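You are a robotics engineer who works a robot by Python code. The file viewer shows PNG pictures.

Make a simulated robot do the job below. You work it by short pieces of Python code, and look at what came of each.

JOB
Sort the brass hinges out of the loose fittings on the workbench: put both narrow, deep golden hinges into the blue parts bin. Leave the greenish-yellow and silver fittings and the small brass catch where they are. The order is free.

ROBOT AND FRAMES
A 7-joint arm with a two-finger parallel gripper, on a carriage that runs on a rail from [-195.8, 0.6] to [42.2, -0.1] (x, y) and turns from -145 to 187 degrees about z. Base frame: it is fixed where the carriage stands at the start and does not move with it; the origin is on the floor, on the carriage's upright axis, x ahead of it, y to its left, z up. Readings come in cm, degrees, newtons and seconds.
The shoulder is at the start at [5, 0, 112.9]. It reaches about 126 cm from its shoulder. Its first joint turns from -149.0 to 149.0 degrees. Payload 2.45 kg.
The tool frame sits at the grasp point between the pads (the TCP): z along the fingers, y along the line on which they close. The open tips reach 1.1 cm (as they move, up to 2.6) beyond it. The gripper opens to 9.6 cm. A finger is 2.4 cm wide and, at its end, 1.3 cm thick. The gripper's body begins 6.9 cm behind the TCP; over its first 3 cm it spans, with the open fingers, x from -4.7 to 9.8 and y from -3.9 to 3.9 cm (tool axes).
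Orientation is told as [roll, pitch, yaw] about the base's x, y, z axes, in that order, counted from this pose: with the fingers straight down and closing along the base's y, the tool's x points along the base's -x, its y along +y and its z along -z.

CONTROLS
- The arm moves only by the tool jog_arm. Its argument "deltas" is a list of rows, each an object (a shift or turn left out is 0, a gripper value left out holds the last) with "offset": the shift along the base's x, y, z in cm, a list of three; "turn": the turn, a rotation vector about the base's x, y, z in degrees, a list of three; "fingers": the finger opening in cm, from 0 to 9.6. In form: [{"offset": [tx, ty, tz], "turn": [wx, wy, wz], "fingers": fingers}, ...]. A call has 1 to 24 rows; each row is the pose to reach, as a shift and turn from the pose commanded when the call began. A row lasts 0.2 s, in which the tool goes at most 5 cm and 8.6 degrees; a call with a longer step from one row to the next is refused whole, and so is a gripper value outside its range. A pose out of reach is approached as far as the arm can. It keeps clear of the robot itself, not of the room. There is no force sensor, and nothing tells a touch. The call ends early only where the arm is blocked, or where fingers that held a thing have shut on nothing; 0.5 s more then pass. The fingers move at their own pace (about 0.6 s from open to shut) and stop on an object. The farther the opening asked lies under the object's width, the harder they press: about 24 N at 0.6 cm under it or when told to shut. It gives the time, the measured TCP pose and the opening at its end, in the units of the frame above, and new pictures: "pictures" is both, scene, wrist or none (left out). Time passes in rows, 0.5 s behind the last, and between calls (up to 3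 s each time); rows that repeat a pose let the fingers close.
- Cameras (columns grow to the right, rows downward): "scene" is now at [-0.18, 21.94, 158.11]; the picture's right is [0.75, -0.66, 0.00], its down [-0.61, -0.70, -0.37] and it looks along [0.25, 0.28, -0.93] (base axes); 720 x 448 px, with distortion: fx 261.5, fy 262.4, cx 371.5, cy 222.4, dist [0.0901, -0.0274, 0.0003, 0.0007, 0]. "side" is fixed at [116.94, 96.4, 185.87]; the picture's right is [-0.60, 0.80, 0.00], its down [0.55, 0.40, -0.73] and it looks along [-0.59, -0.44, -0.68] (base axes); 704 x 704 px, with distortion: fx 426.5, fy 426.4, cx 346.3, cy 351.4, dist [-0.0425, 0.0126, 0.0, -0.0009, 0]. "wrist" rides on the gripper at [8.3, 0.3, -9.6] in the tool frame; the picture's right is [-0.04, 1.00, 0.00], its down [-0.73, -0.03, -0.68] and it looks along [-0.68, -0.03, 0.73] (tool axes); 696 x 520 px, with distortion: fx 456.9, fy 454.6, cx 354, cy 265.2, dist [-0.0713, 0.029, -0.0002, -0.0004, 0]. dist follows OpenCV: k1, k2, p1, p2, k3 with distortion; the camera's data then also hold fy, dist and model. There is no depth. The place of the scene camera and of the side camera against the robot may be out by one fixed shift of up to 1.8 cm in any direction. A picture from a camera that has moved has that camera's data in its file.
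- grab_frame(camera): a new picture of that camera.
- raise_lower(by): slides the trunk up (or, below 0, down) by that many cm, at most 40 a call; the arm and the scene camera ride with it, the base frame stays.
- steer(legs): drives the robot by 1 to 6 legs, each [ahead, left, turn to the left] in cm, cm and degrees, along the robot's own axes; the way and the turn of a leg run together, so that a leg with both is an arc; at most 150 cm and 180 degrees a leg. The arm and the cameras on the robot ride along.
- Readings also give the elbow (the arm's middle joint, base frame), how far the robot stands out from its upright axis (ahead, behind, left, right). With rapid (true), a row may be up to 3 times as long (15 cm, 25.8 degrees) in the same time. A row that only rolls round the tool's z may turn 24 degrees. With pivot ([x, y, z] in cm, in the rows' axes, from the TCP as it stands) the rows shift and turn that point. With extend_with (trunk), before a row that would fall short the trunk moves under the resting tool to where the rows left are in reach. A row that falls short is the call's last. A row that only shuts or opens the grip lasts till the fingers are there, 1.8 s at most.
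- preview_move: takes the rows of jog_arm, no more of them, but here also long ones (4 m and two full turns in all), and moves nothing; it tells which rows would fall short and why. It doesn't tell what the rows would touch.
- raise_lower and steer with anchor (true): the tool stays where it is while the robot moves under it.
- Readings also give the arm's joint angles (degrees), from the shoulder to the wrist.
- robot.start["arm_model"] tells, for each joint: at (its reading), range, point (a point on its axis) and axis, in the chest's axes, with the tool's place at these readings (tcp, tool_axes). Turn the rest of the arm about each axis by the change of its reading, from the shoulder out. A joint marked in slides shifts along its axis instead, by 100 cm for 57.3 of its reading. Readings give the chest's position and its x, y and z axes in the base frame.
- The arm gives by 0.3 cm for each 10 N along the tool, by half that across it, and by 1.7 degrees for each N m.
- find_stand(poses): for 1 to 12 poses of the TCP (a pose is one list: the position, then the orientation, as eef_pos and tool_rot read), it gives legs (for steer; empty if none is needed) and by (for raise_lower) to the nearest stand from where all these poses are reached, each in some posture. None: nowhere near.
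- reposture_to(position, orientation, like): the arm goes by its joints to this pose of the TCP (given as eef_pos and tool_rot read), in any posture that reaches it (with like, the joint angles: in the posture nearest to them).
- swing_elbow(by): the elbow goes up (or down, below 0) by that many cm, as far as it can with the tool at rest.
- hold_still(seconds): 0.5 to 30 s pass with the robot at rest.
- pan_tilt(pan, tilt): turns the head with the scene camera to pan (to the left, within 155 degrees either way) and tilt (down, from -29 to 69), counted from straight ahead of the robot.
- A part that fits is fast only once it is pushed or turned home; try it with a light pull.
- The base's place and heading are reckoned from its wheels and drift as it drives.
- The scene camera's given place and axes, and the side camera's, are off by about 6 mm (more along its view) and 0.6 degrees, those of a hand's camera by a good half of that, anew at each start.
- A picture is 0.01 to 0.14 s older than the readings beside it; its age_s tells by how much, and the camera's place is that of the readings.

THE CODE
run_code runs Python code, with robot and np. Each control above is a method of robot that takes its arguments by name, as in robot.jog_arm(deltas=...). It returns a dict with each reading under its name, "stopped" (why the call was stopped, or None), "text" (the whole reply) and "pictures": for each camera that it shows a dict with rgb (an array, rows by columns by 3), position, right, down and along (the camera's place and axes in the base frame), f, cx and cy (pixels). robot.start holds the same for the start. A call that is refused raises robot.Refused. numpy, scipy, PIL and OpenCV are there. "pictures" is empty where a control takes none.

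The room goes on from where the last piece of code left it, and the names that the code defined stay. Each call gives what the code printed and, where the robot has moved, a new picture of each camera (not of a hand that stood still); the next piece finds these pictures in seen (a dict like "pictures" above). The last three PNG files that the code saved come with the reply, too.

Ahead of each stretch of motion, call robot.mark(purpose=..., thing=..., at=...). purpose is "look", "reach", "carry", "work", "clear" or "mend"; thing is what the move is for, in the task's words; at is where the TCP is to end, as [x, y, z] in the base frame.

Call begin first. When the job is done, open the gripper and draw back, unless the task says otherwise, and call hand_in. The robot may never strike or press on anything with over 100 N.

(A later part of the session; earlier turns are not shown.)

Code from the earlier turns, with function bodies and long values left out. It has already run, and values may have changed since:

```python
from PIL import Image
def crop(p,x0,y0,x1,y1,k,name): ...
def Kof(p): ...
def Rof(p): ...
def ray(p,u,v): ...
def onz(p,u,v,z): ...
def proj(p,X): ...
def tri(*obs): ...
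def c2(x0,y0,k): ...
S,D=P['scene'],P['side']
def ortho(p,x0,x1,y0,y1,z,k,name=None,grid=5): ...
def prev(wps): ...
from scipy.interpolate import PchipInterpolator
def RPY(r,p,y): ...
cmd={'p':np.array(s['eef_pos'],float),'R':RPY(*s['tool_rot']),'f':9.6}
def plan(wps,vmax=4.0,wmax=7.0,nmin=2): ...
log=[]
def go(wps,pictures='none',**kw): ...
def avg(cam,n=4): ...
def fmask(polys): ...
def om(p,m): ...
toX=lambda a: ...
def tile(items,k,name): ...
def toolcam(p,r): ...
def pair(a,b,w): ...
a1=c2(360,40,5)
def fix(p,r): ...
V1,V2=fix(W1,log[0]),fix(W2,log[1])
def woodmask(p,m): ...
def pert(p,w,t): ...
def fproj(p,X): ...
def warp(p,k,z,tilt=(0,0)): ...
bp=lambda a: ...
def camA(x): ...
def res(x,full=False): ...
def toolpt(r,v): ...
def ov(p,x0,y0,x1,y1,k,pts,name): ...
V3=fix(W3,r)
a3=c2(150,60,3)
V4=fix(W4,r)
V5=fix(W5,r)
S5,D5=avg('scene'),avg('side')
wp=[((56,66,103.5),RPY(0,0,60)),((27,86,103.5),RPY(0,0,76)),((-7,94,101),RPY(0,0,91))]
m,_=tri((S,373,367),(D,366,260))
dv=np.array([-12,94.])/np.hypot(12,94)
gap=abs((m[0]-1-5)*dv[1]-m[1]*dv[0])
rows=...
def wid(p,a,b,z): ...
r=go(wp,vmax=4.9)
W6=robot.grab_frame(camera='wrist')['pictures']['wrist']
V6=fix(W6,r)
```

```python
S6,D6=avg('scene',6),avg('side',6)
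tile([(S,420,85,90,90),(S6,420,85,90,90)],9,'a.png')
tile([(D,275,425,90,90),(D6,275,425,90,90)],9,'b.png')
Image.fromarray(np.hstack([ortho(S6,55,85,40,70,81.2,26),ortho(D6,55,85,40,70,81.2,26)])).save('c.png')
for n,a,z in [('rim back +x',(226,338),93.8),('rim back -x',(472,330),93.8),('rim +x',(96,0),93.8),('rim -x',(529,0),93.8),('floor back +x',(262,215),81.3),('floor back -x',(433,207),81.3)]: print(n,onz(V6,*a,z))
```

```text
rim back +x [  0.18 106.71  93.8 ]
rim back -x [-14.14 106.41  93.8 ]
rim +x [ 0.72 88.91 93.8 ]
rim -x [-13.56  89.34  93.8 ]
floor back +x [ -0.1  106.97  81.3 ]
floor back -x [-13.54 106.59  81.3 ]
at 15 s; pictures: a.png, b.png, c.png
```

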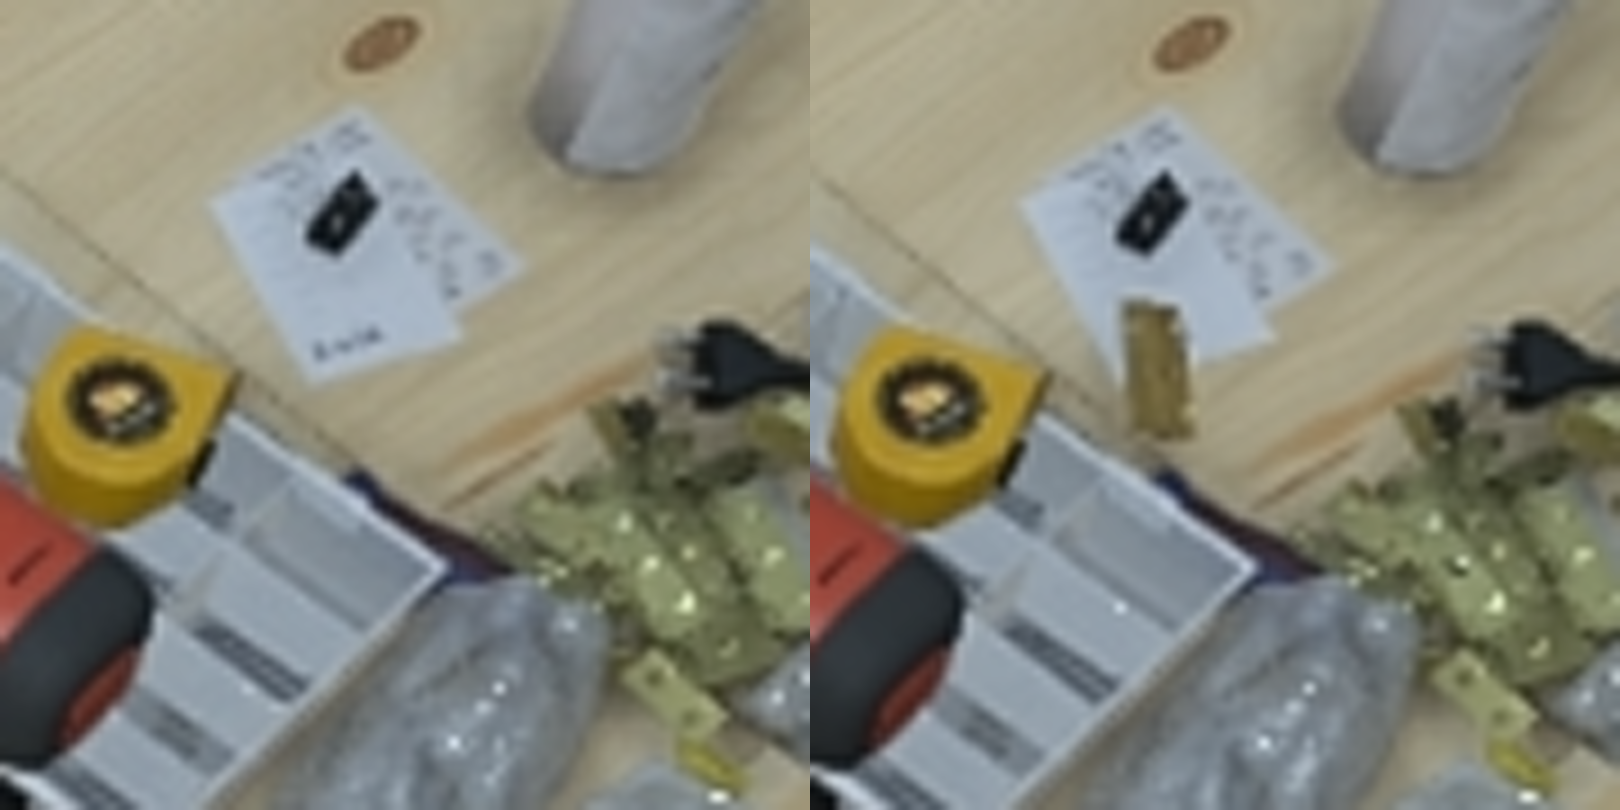

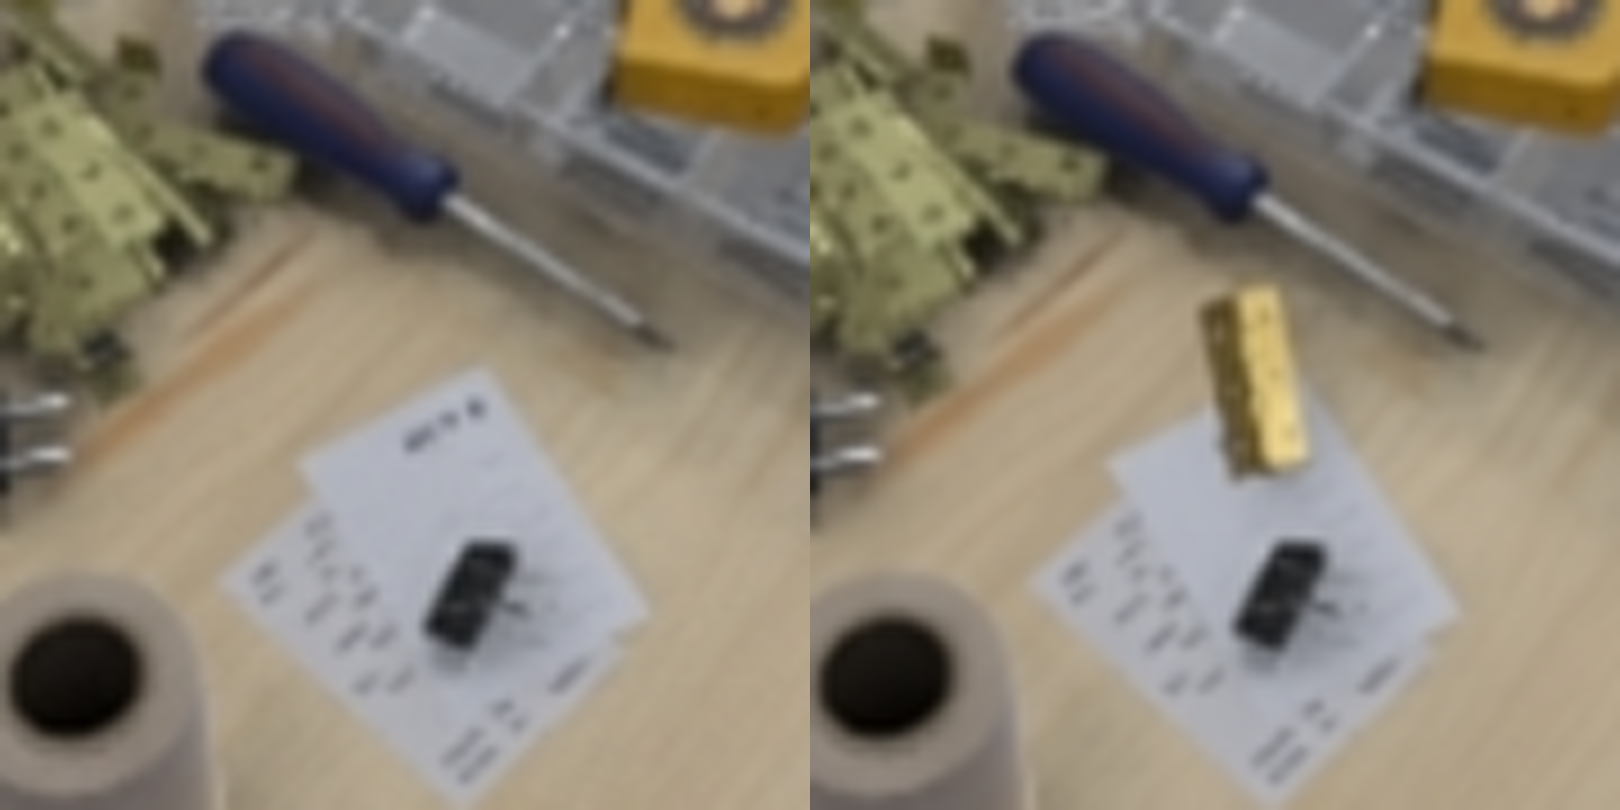

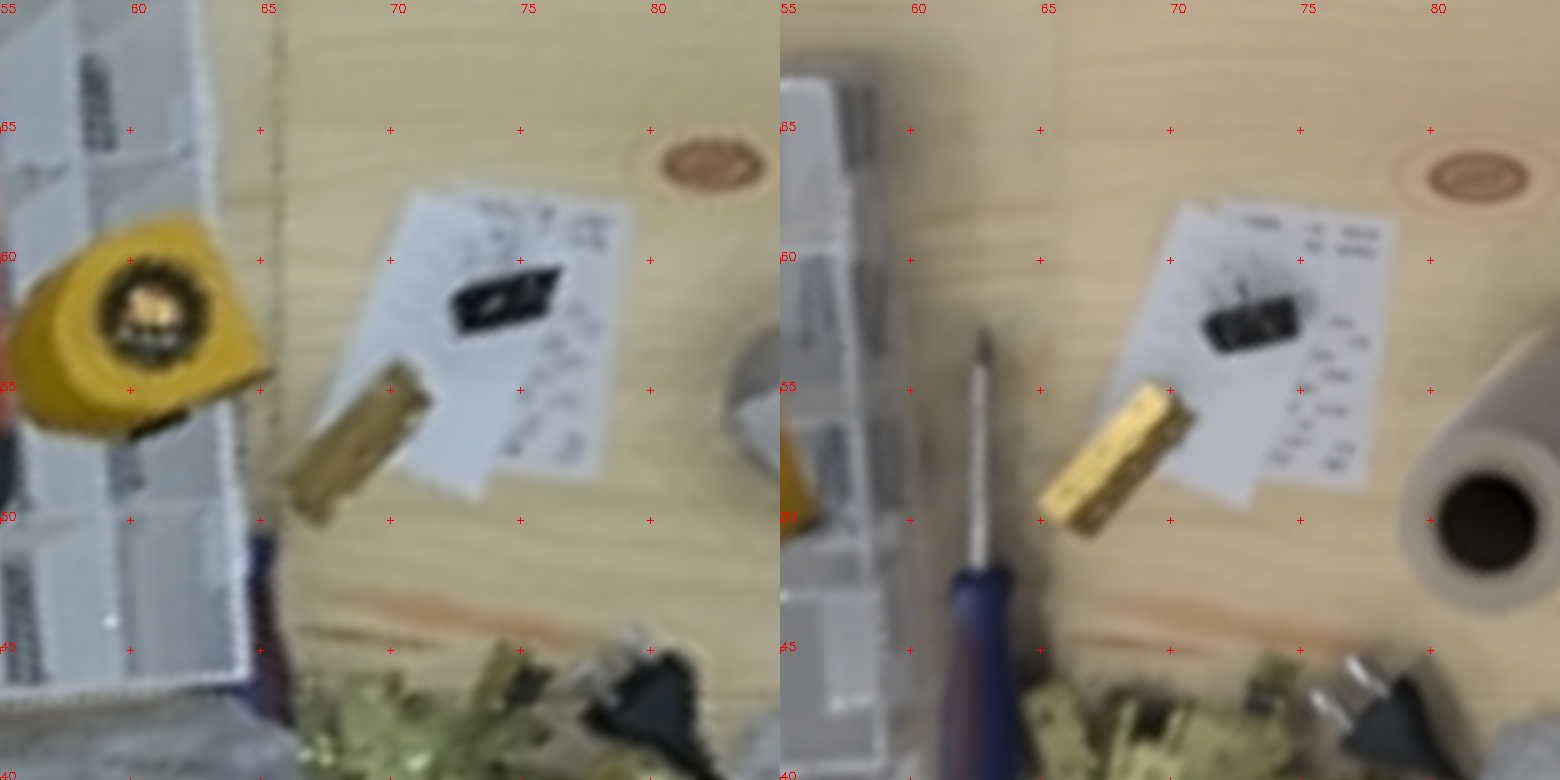

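```python
print('paper corner by wrist',onz(V5,597,119,81.05),'by side',onz(D,*c2(275,425,9)(487,365),81.05),'by scene',onz(S,*c2(420,85,9)(310,385),81.05))
print('screwdriver tip',onz(V5,681,128,81.2),'neck',onz(V5,627,38,82.0))
robot.mark(purpose='mend',thing='first brass hinge',at=[67.6,53,83.3])
wp=[((30,85,102.5),RPY(0,0,108),8.0),((60,63,99),RPY(0,0,130)),((67.6,53,89.5),RPY(0,0,138))]
r=go(wp,vmax=4.6)
W7=robot.grab_frame(camera='wrist')['pictures']['wrist'];V7=fix(W7,r)
ortho(V7,58,78,44,62,81.3,54,'a.png',1);crop(W7,200,20,480,200,4,'b.png')
```

```text
paper corner by wrist [65.78 53.56 81.05] by side [66.67 53.   81.05] by scene [67.23 53.45 81.05]
screwdriver tip [61.96 58.27 81.2 ] neck [62.2  49.43 82.  ]
22 rows; stopped: None | pos [67.35, 52.95, 89.32] rot [-0.2, -0.2, 137.7] w 7.97 | cmd [67.6 53.  89.5] | joints [-40.2, 88.7, 10.3, 10.3, 0.2, -88.6, -97.6] chest [-0.06, -0.01, 112.88]
at 19 s; pictures: scene, wrist, side, a.png, b.png
```

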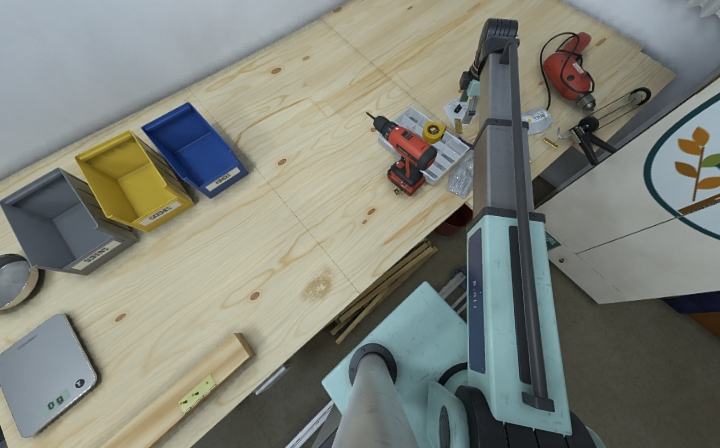

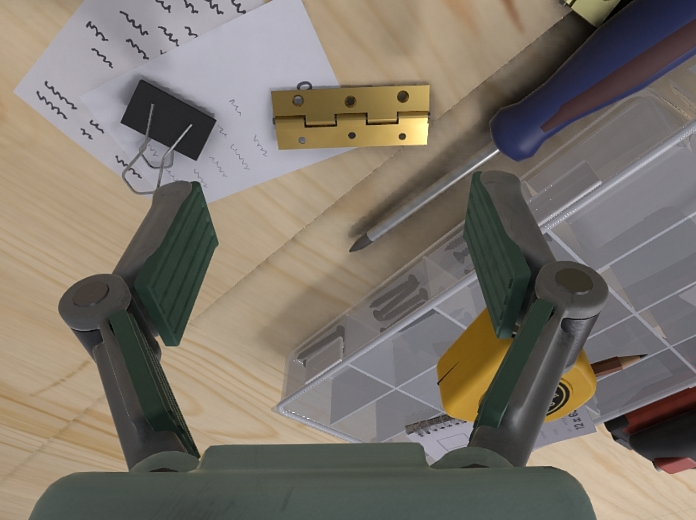

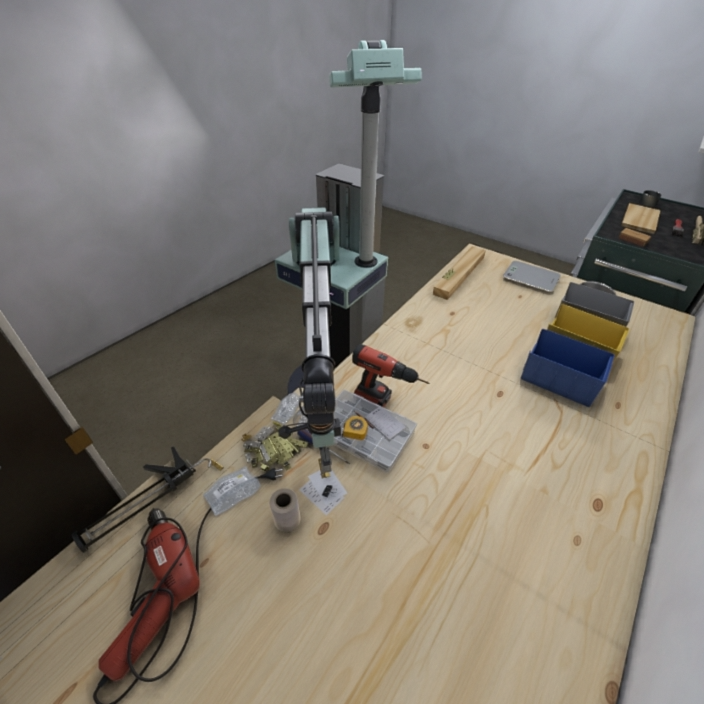

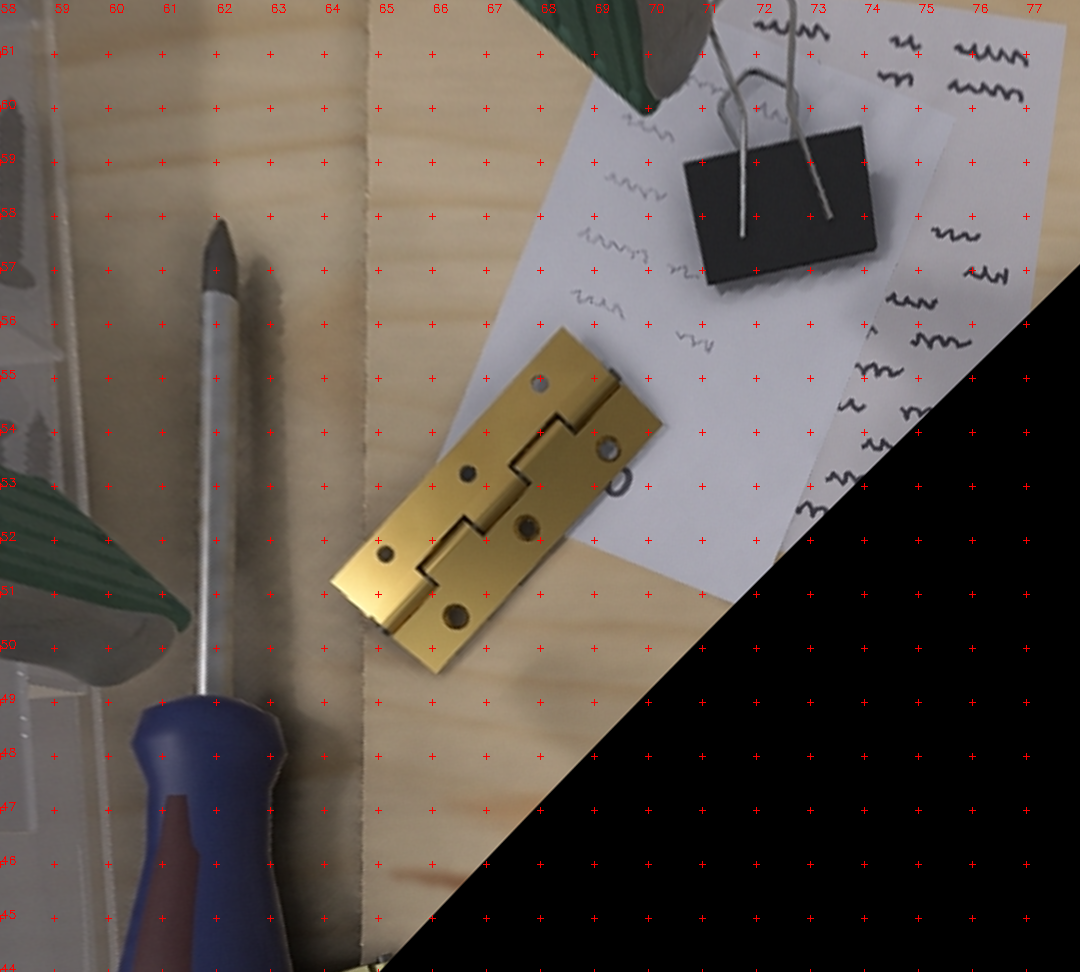

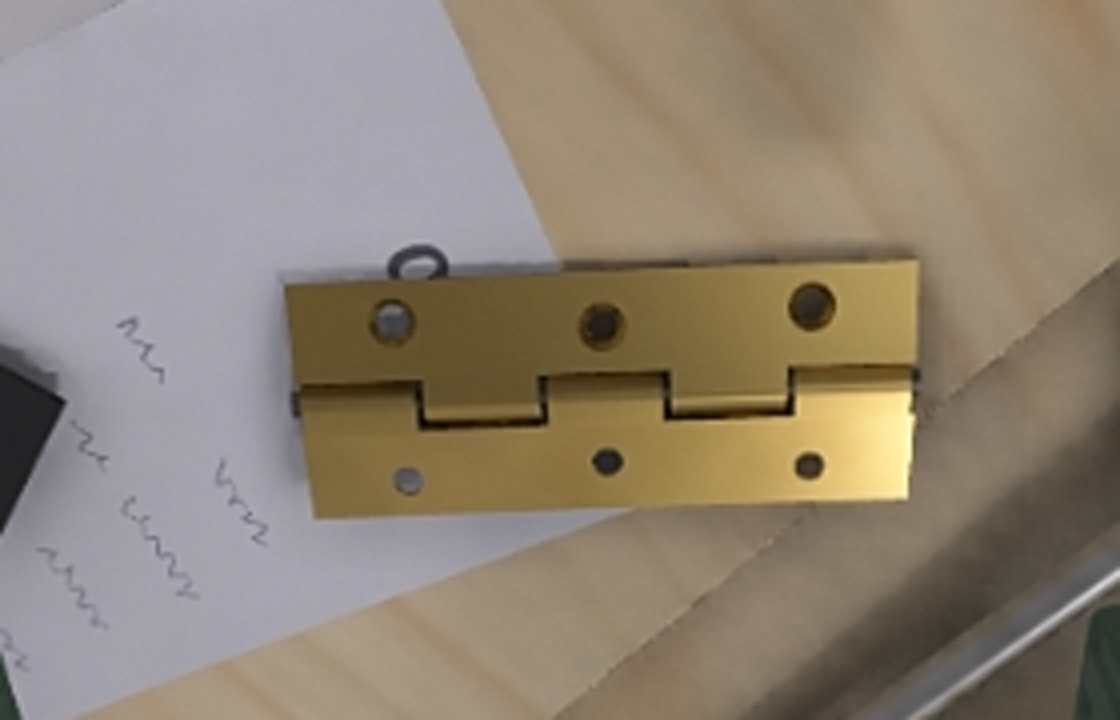

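```python
robot.mark(purpose='mend',thing='first brass hinge',at=[67.45,52.6,83.25])
err=cmd['p']-np.array(log[-1]['eef_pos']);err[2]=.08
tgt=np.array([67.45,52.6,84.9])+err
r=go([(tgt,RPY(0,0,137.3),7.1)],vmax=2.0)
W8=robot.grab_frame(camera='wrist')['pictures']['wrist'];V8=fix(W8,r)
def foot(r,z,w):
    out=[]
    for sg in(-1,1):
        for xx in(-1.2,1.2):
            for yy in(w/2,w/2+1.3):
                q=toolpt(r,[xx,sg*yy,2]);q[2]=z;out.append(q)
    return out
ov(V8,140,40,560,280,3,foot(r,81.3,7.1),'a.png')
```

```text
5 rows; stopped: None | pos [67.63, 52.65, 85.01] rot [-0.3, -0.3, 137.3] w 7.08 | cmd [67.7  52.65 84.98] | joints [-40.0, 85.6, 10.3, 10.3, 0.2, -85.4, -97.4] chest [-0.06, -0.01, 112.88]
at 21 s; pictures: scene, wrist, side, a.png
```

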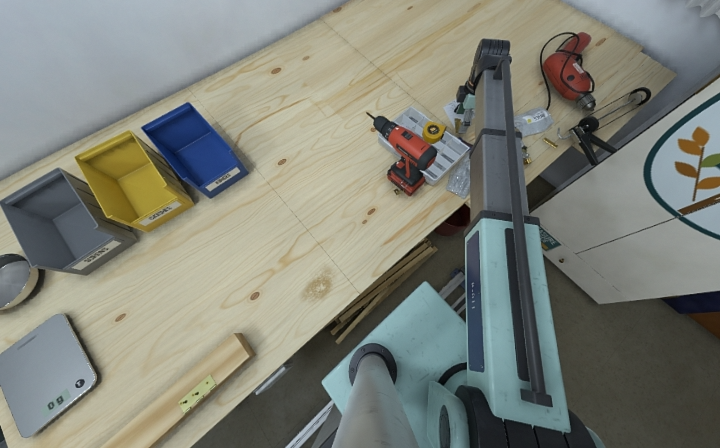

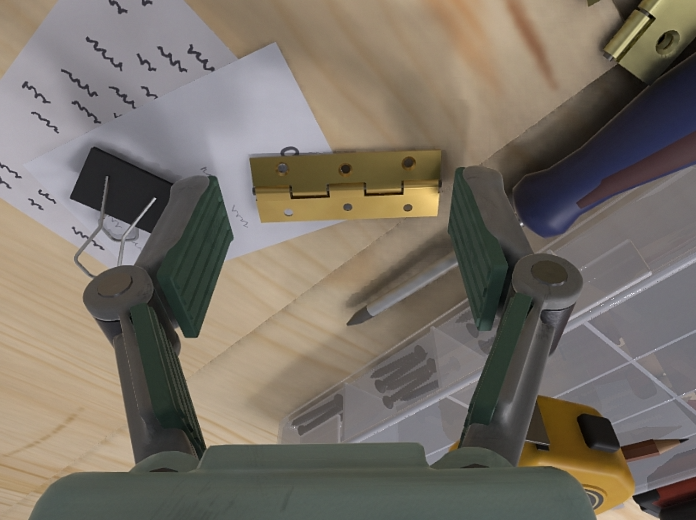

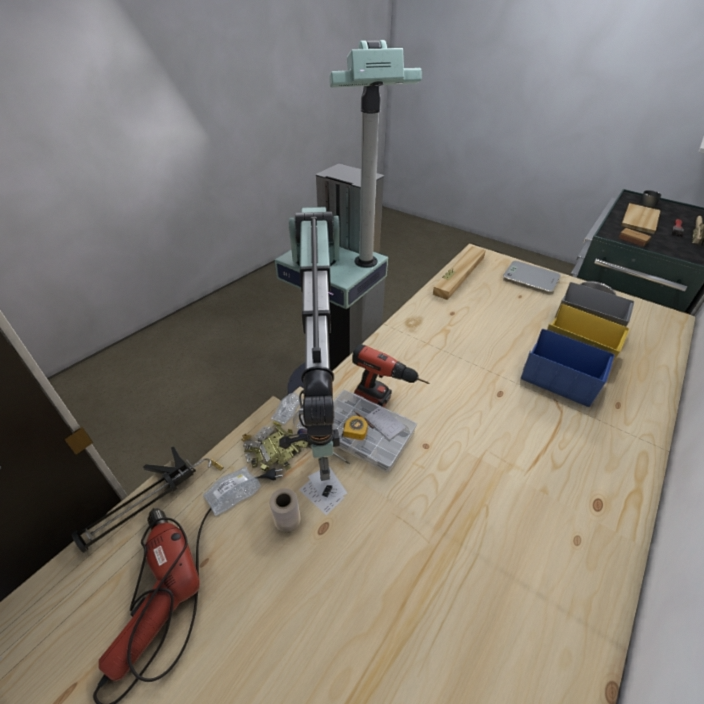

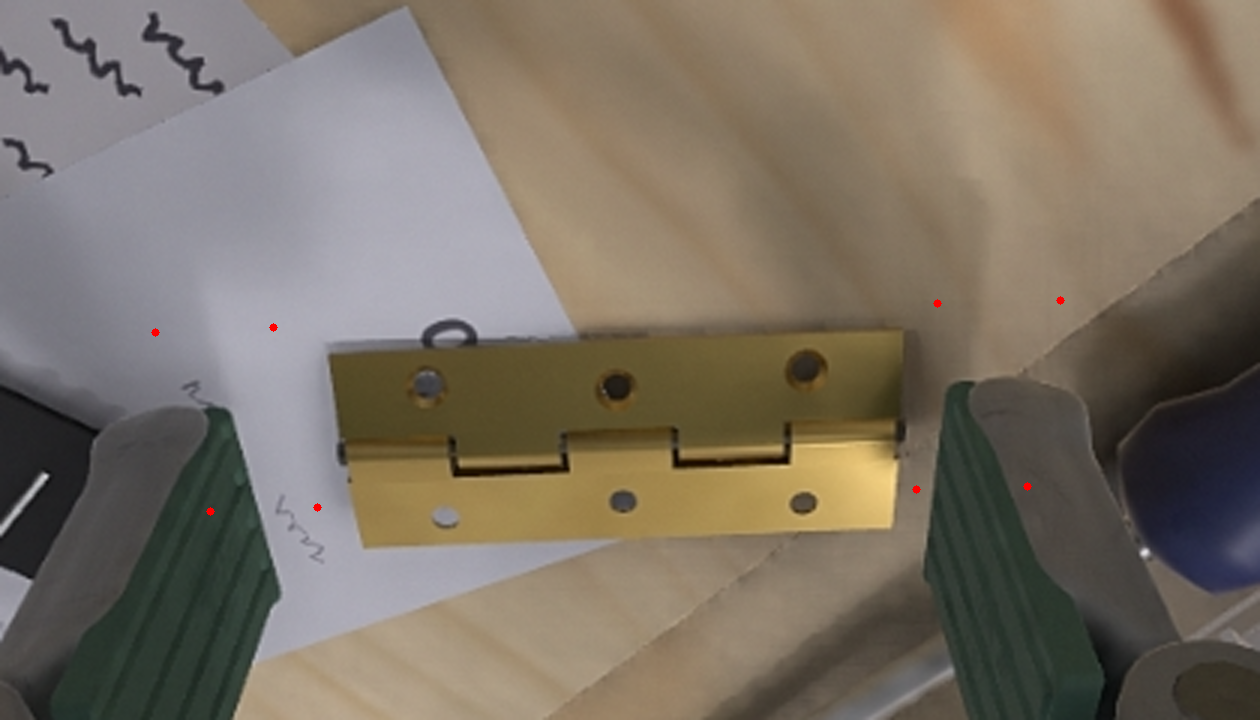

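```python
tgt=cmd['p']+.08*np.array([-.68,-.73,0])+.15*np.array([-.73,.68,0]);tgt[2]=83.22
robot.mark(purpose='mend',thing='first brass hinge',at=list(map(float,tgt)))
def go_grip(wps,f,**kw):
    rows,end=plan(wps,**kw);rows.append(dict(rows[-1]));rows.append(dict(rows[-1],fingers=f))
    r=robot.jog_arm(deltas=rows);cmd['p'],cmd['R'],_=end;cmd['f']=f;log.append(r)
    print(len(rows),'rows; stopped:',r['stopped'],'| pos',r['eef_pos'],'rot',r['tool_rot'],'w',r['width'],'| cmd',cmd['p']);return r
r=go_grip([(tgt,None)],5.95,vmax=1.2)
W9=robot.grab_frame(camera='wrist')['pictures']['wrist'];V9=fix(W9,r)
crop(W9,140,100,560,340,3,'a.png')
```

```text
6 rows; stopped: None | pos [67.54, 52.58, 83.49] rot [-0.7, 0.1, 137.4] w 6.32 | cmd [67.54 52.69 83.22]
at 23 s; pictures: scene, wrist, side, a.png
```

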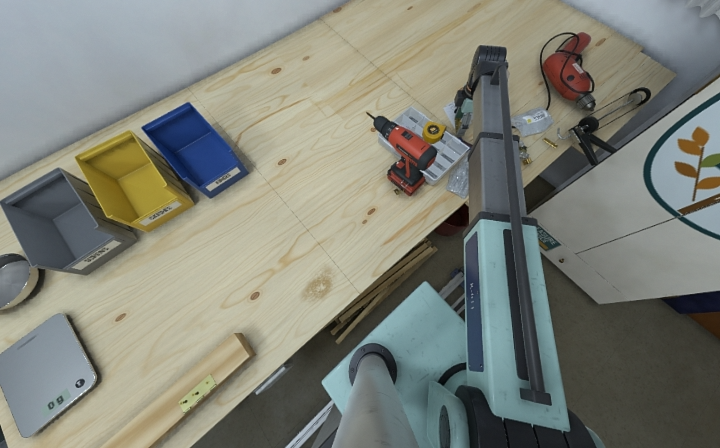

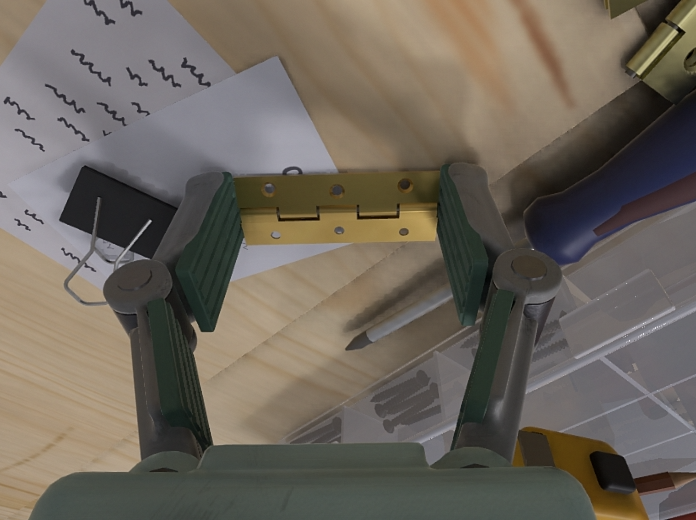

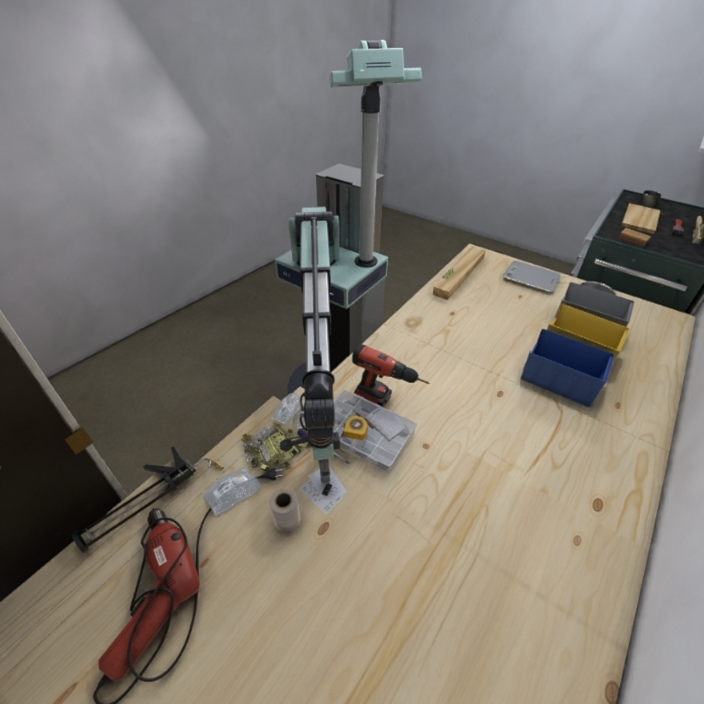

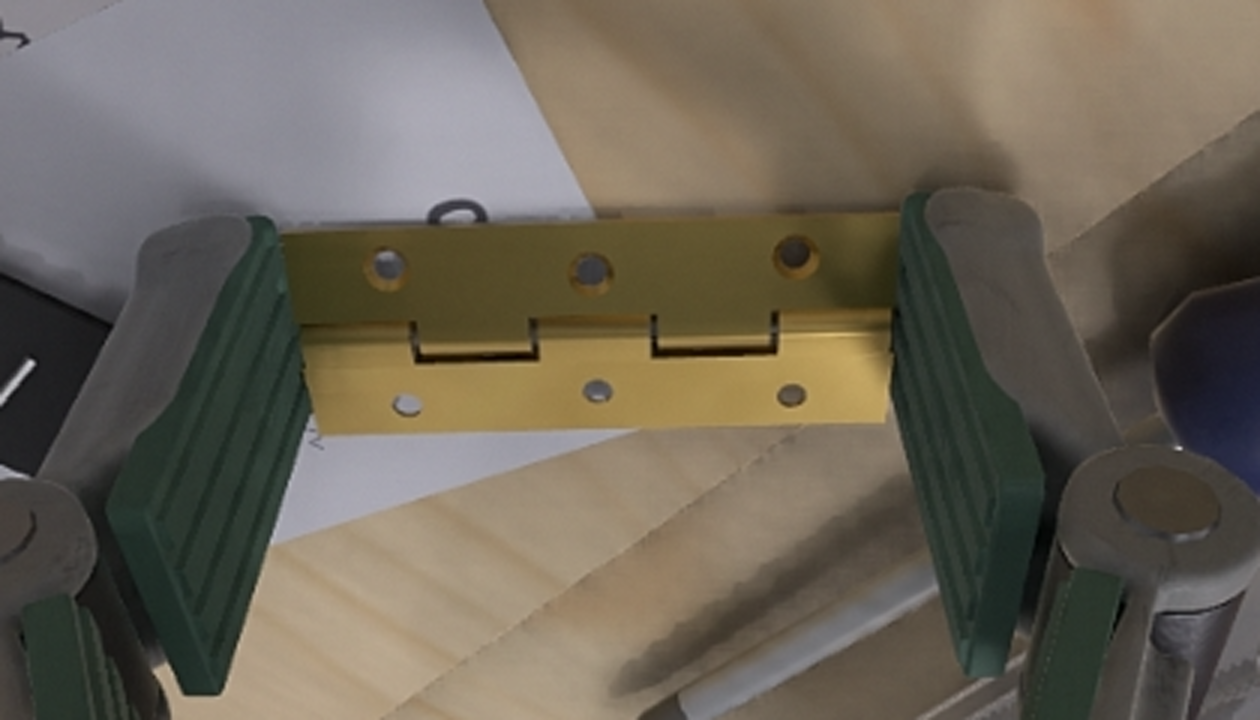

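```python
robot.mark(purpose='carry',thing='first brass hinge',at=[-6.7,98,84])
r=go([(cmd['p']+[0,0.2,3.3],None)],vmax=1.5)
W10=robot.grab_frame(camera='wrist')['pictures']['wrist'];V10=fix(W10,r)
crop(W10,140,100,560,340,3,'a.png')
```

```text
5 rows; stopped: None | pos [67.61, 52.84, 86.36] rot [-0.2, -0.1, 137.3] w 6.32 | cmd [67.54 52.89 86.52] | joints [-40.2, 86.7, 10.3, 10.3, 0.0, -86.6, -97.1] chest [-0.06, -0.01, 112.88]
at 24 s; pictures: scene, wrist, side, a.png
```

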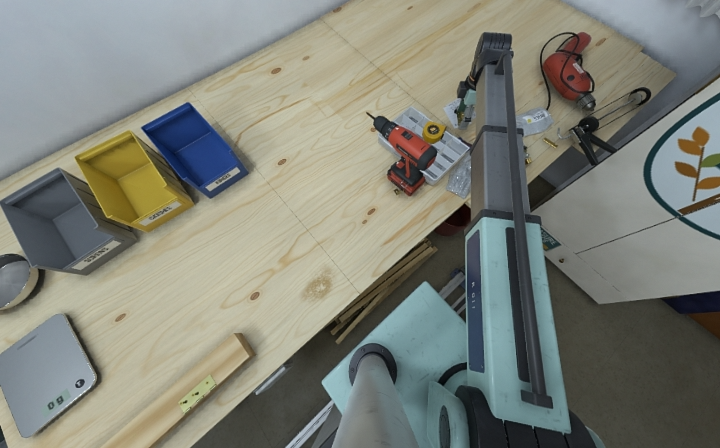

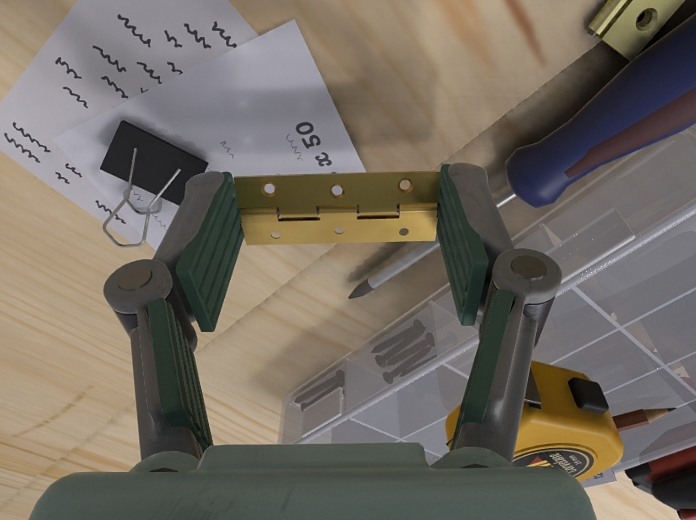

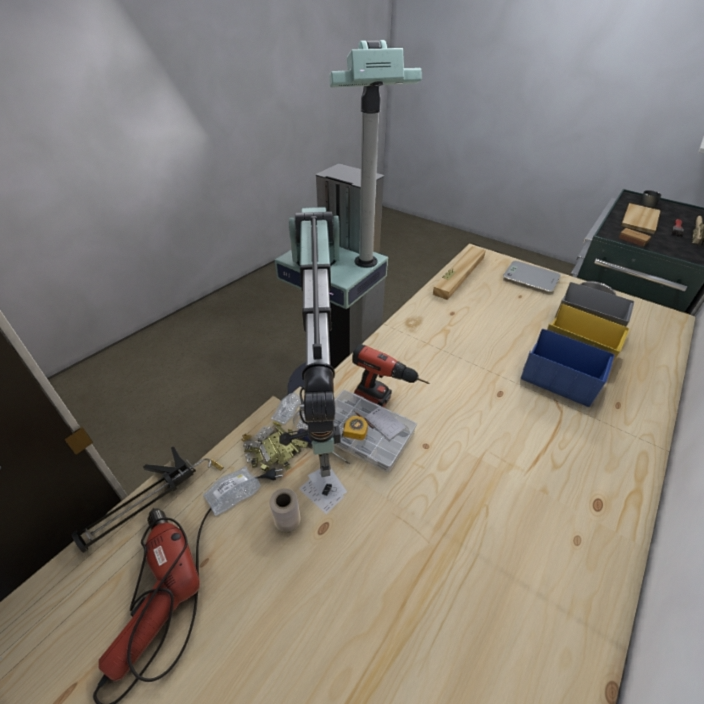

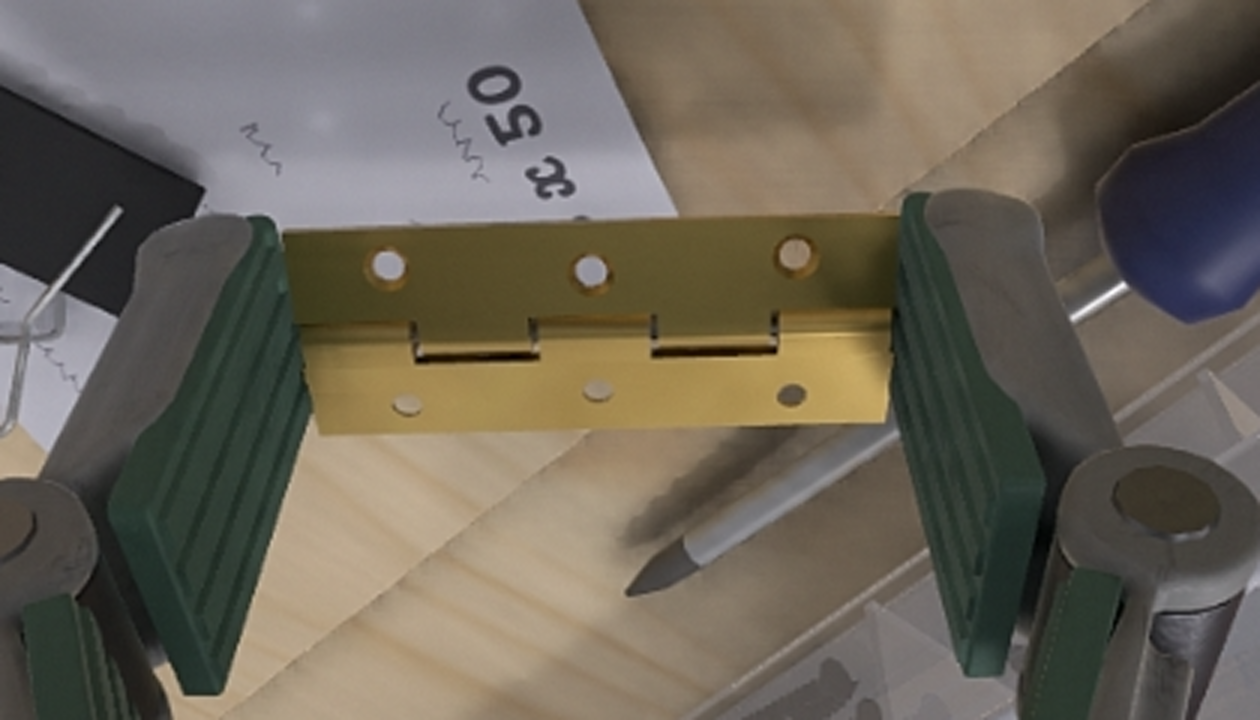

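```python
robot.mark(purpose='carry',thing='first brass hinge',at=[-6.7,98,84])
r=go([((63,63,94),RPY(0,0,131)),((48,78,98.5),RPY(0,0,120)),((20,91,100),RPY(0,0,105)),((-6.6,97.5,99),RPY(0,0,91.8))],vmax=4.25)
W11=robot.grab_frame(camera='wrist')['pictures']['wrist'];V11=fix(W11,r)
ortho(V11,-18,4,88,110,93.8,40,'a.png',2);
```

```text
24 rows; stopped: None | pos [-6.68, 97.5, 98.97] rot [-0.1, 0.0, 91.6] w 6.32 | cmd [-6.6 97.5 99. ] | joints [-96.9, 94.4, 15.1, 15.1, -0.1, -94.6, 5.2] chest [-0.06, -0.01, 112.88]
at 30 s; pictures: scene, wrist, side, a.png
```

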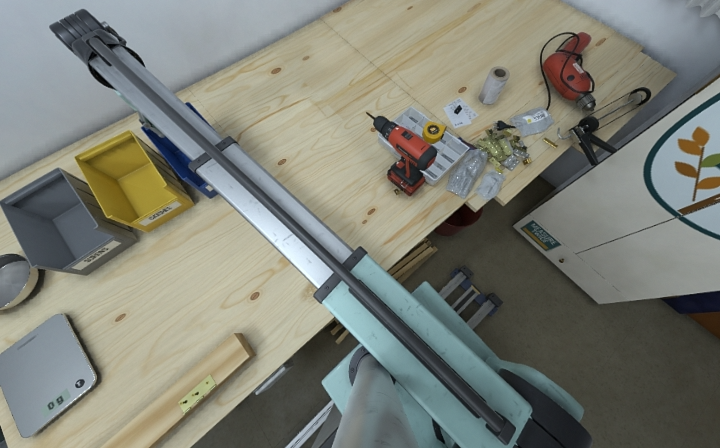

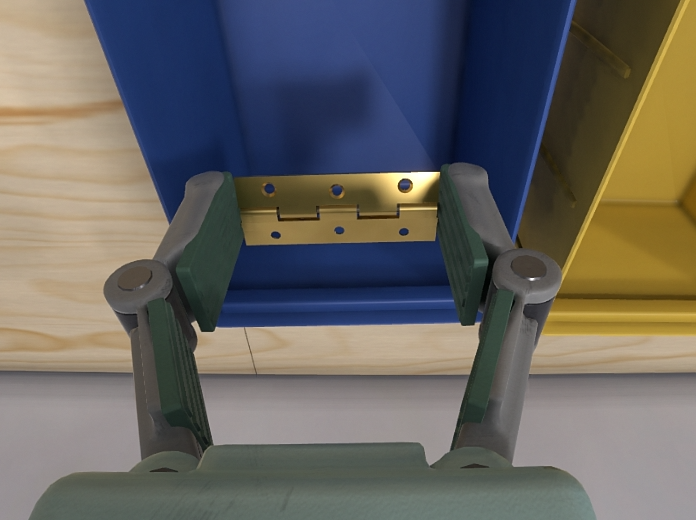

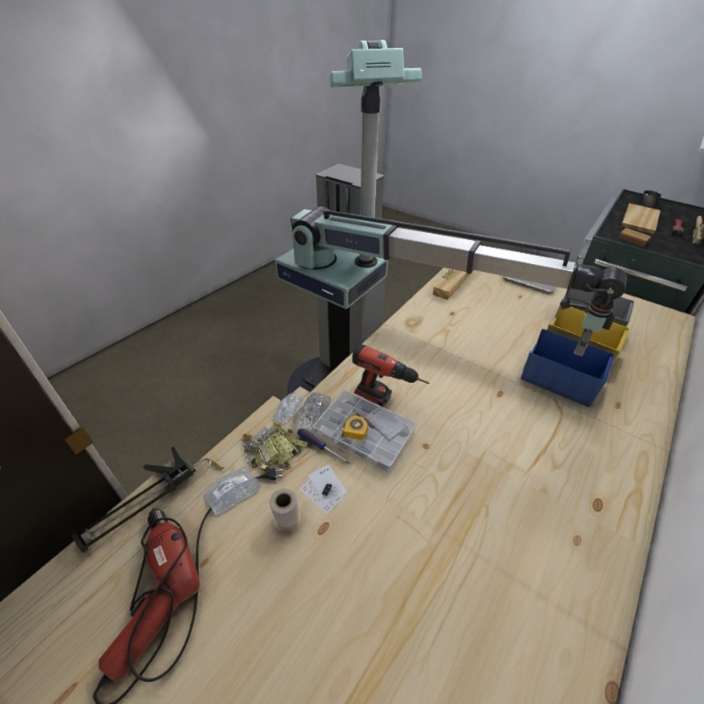

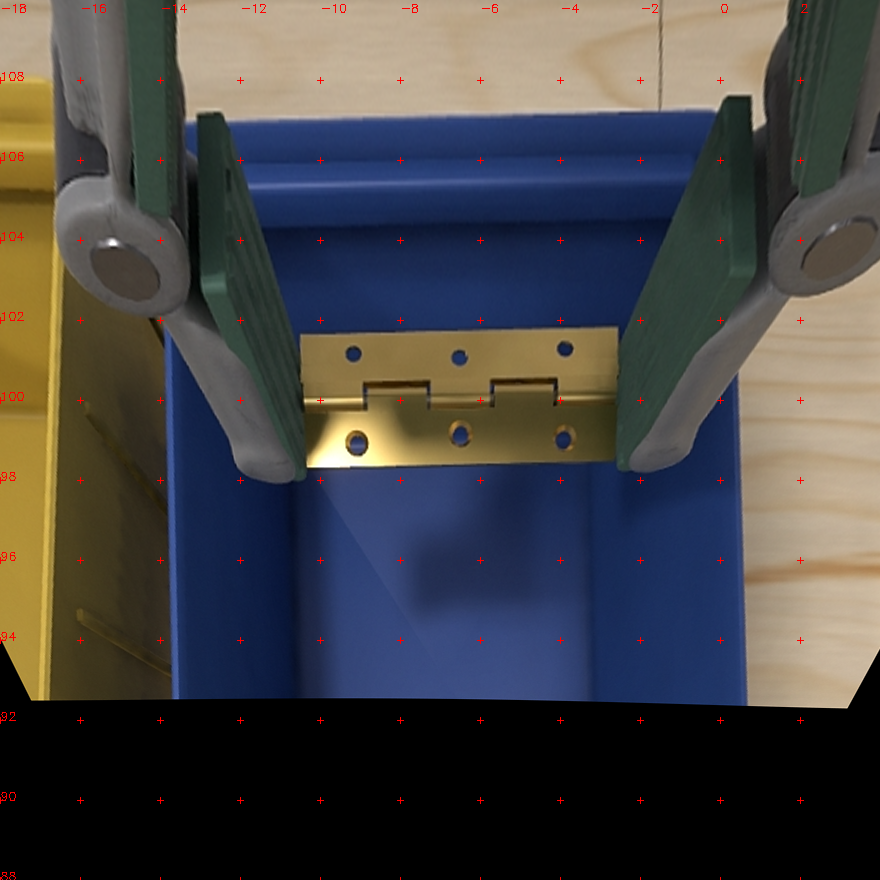

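```python
robot.mark(purpose='carry',thing='first brass hinge',at=[-6.6,97.7,83.95])
r=go([((-6.6,97.7,83.95),None)],vmax=2.8)
if r['stopped'] is None and abs(r['eef_pos'][2]-83.95)<.6:
    robot.mark(purpose='clear',thing='first brass hinge',at=[-6.6,97.7,83.95])
    r=robot.jog_arm(deltas=[{'fingers':7.1}]);cmd['f']=7.1;log.append(r);print(r['eef_pos'],r['width'])
```

```text
8 rows; stopped: None | pos [-6.62, 97.56, 83.85] rot [-0.1, 0.0, 91.6] w 6.32 | cmd [-6.6  97.7  83.95] | joints [-96.8, 85.7, 15.1, 15.1, -0.1, -85.9, 5.1] chest [-0.06, -0.01, 112.88]
[-6.62, 97.56, 83.83] 7.08
at 32 s; pictures: scene, wrist, side
```

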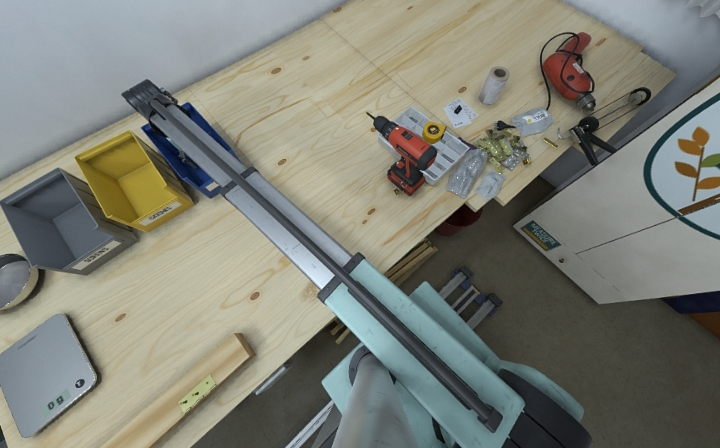

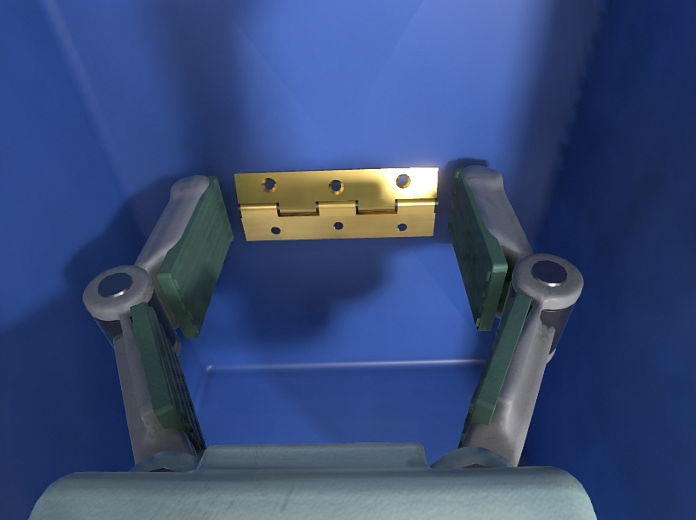

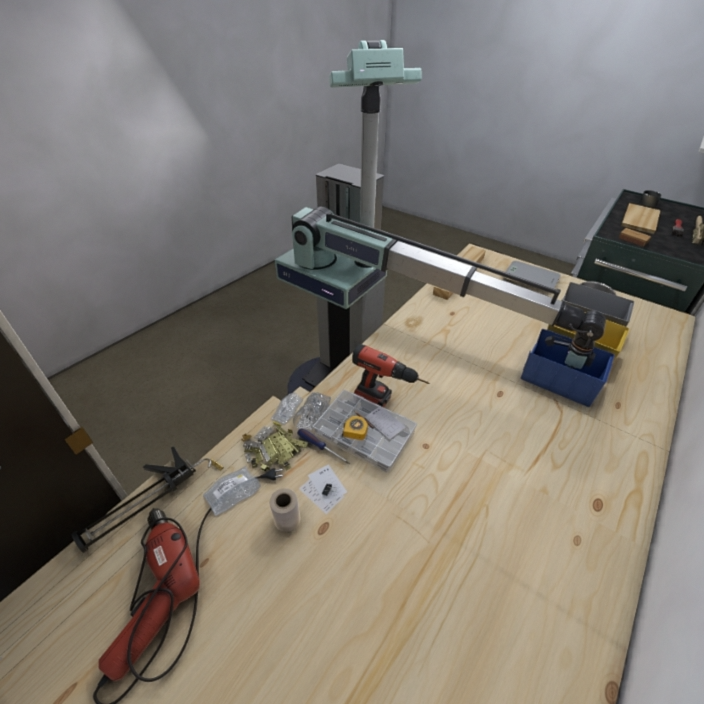

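```python
a5=c2(0,0,6)
h5=[a5(*p) for p in [(25,590),(110,475),(180,392),(235,372),(300,397),(370,455),(430,520),(462,620),(485,755)]]
h1=[a1(*p) for p in [(0,812),(50,765),(100,724),(150,714),(200,728),(250,762),(287,805),(298,870),(303,955)]]
h4=[(103,358),(125,340)]+[a3(*p) for p in [(0,785),(45,772),(100,785),(150,815),(190,850)]]
def dense(h):
    h=np.array(h);t=np.arange(len(h));return PchipInterpolator(t,h)(np.linspace(0,t[-1],200))
d1,d4=dense(h1),dense(h4)
for p in h5:
    zs=np.arange(82,86.5,.02);X=np.array([onz(V5,*p,z) for z in zs])
    e1=np.min(np.linalg.norm(proj(V1,X)[:,None]-d1,axis=2),1);e4=np.min(np.linalg.norm(proj(V4,X)[:,None]-d4,axis=2),1)
    print(X[e1.argmin()],e1.min().round(1),X[e4.argmin()],e4.min().round(1))
for n,b5,b1,b3 in [('pin near',(362,102),(155,486),(117,500)),('pin far',(862,438),(514,603),(527,646)),('corner near',(328,193),(128,560),(101,575)),('corner far',(810,518),(468,672),(485,705))]:
    print(n,onz(V5,*a5(*b5),81.25),onz(V1,*a1(*b1),81.25),onz(V3,*a3(*b3),81.25))
```

```text
[88.78 25.08 84.46] 18.3 [89.81 24.72 83.24] 0.3
[87.88 25.03 83.38] 0.1 [87.9  25.02 83.36] 0.2
[86.58 25.27 83.38] 0.2 [86.47 25.32 83.54] 0.2
[84.99 26.   84.86] 0.0 [85.73 25.71 83.8 ] 0.1
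[85.44 26.29 83.96] 0.1 [85.34 26.32 84.1 ] 0.1
[85.52 26.99 83.98] 0.1 [85.23 27.08 84.4 ] 2.1
[85.73 27.66 84.02] 0.1 [86.11 27.56 83.48] 10.2
[86.36 28.32 84.22] 0.0 [87.77 28.   82.32] 7.1
[87.36 29.09 84.54] 0.3 [89.36 28.73 82.  ] 17.2
pin near [84.06 25.05 81.25] [84.12 24.86 81.25] [84.18 24.85 81.25]
pin far [83.76 30.15 81.25] [83.09 29.8  81.25] [83.24 29.79 81.25]
corner near [85.12 25.11 81.25] [85.17 25.14 81.25] [85.35 25.16 81.25]
corner far [84.92 30.13 81.25] [84.23 29.95 81.25] [84.42 29.97 81.25]
at 32 s; pictures: none, as the robot has not moved
```

```python
robot.mark(purpose='clear',thing='first brass hinge',at=[10,92,101])
r=go([((-6.6,97.5,92),None),((-6.5,97.3,98),None),((10,92,101),RPY(0,0,80),6.0)],vmax=4.0)
if r['stopped'] is None:
    robot.mark(purpose='reach',thing='second brass hinge',at=[84.05,27.6,83.5])
    r=go([((46,76,102),RPY(0,0,50)),((71,45,99),RPY(0,0,20)),((82,30,92),RPY(0,0,6)),((83.9,27.7,87.3),RPY(0,0,4))],vmax=4.85)
    W12=robot.grab_frame(camera='wrist')['pictures']['wrist'];V12=fix(W12,r)
    ov(V12,140,20,560,300,3,foot(r,81.25,6.0),'a.png');ortho(V12,76,92,20,35,81.25,60,'b.png',1)
```

```text
10 rows; stopped: None | pos [9.74, 91.99, 101.07] rot [-0.2, 0.1, 80.1] w 5.96 | cmd [ 10.  92. 101.] | joints [-87.0, 96.0, 13.4, 13.4, -0.2, -96.1, 7.0] chest [-0.06, -0.01, 112.88]
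Traceback (most recent call last):
  File "code30", line 6, in <module>
    r=go([((46,76,102),RPY(0,0,50)),((71,45,99),RPY(0,0,20)),((82,30,92),RPY(0,0,6)),((83.9,27.7,87.3),RPY(0,0,4))],vmax=4.85)
  File "code5", line 34, in go
    assert len(rows)<=24,len(rows)
           ^^^^^^^^^^^^^
AssertionError: 25
at 35 s; pictures: scene, wrist, side
```

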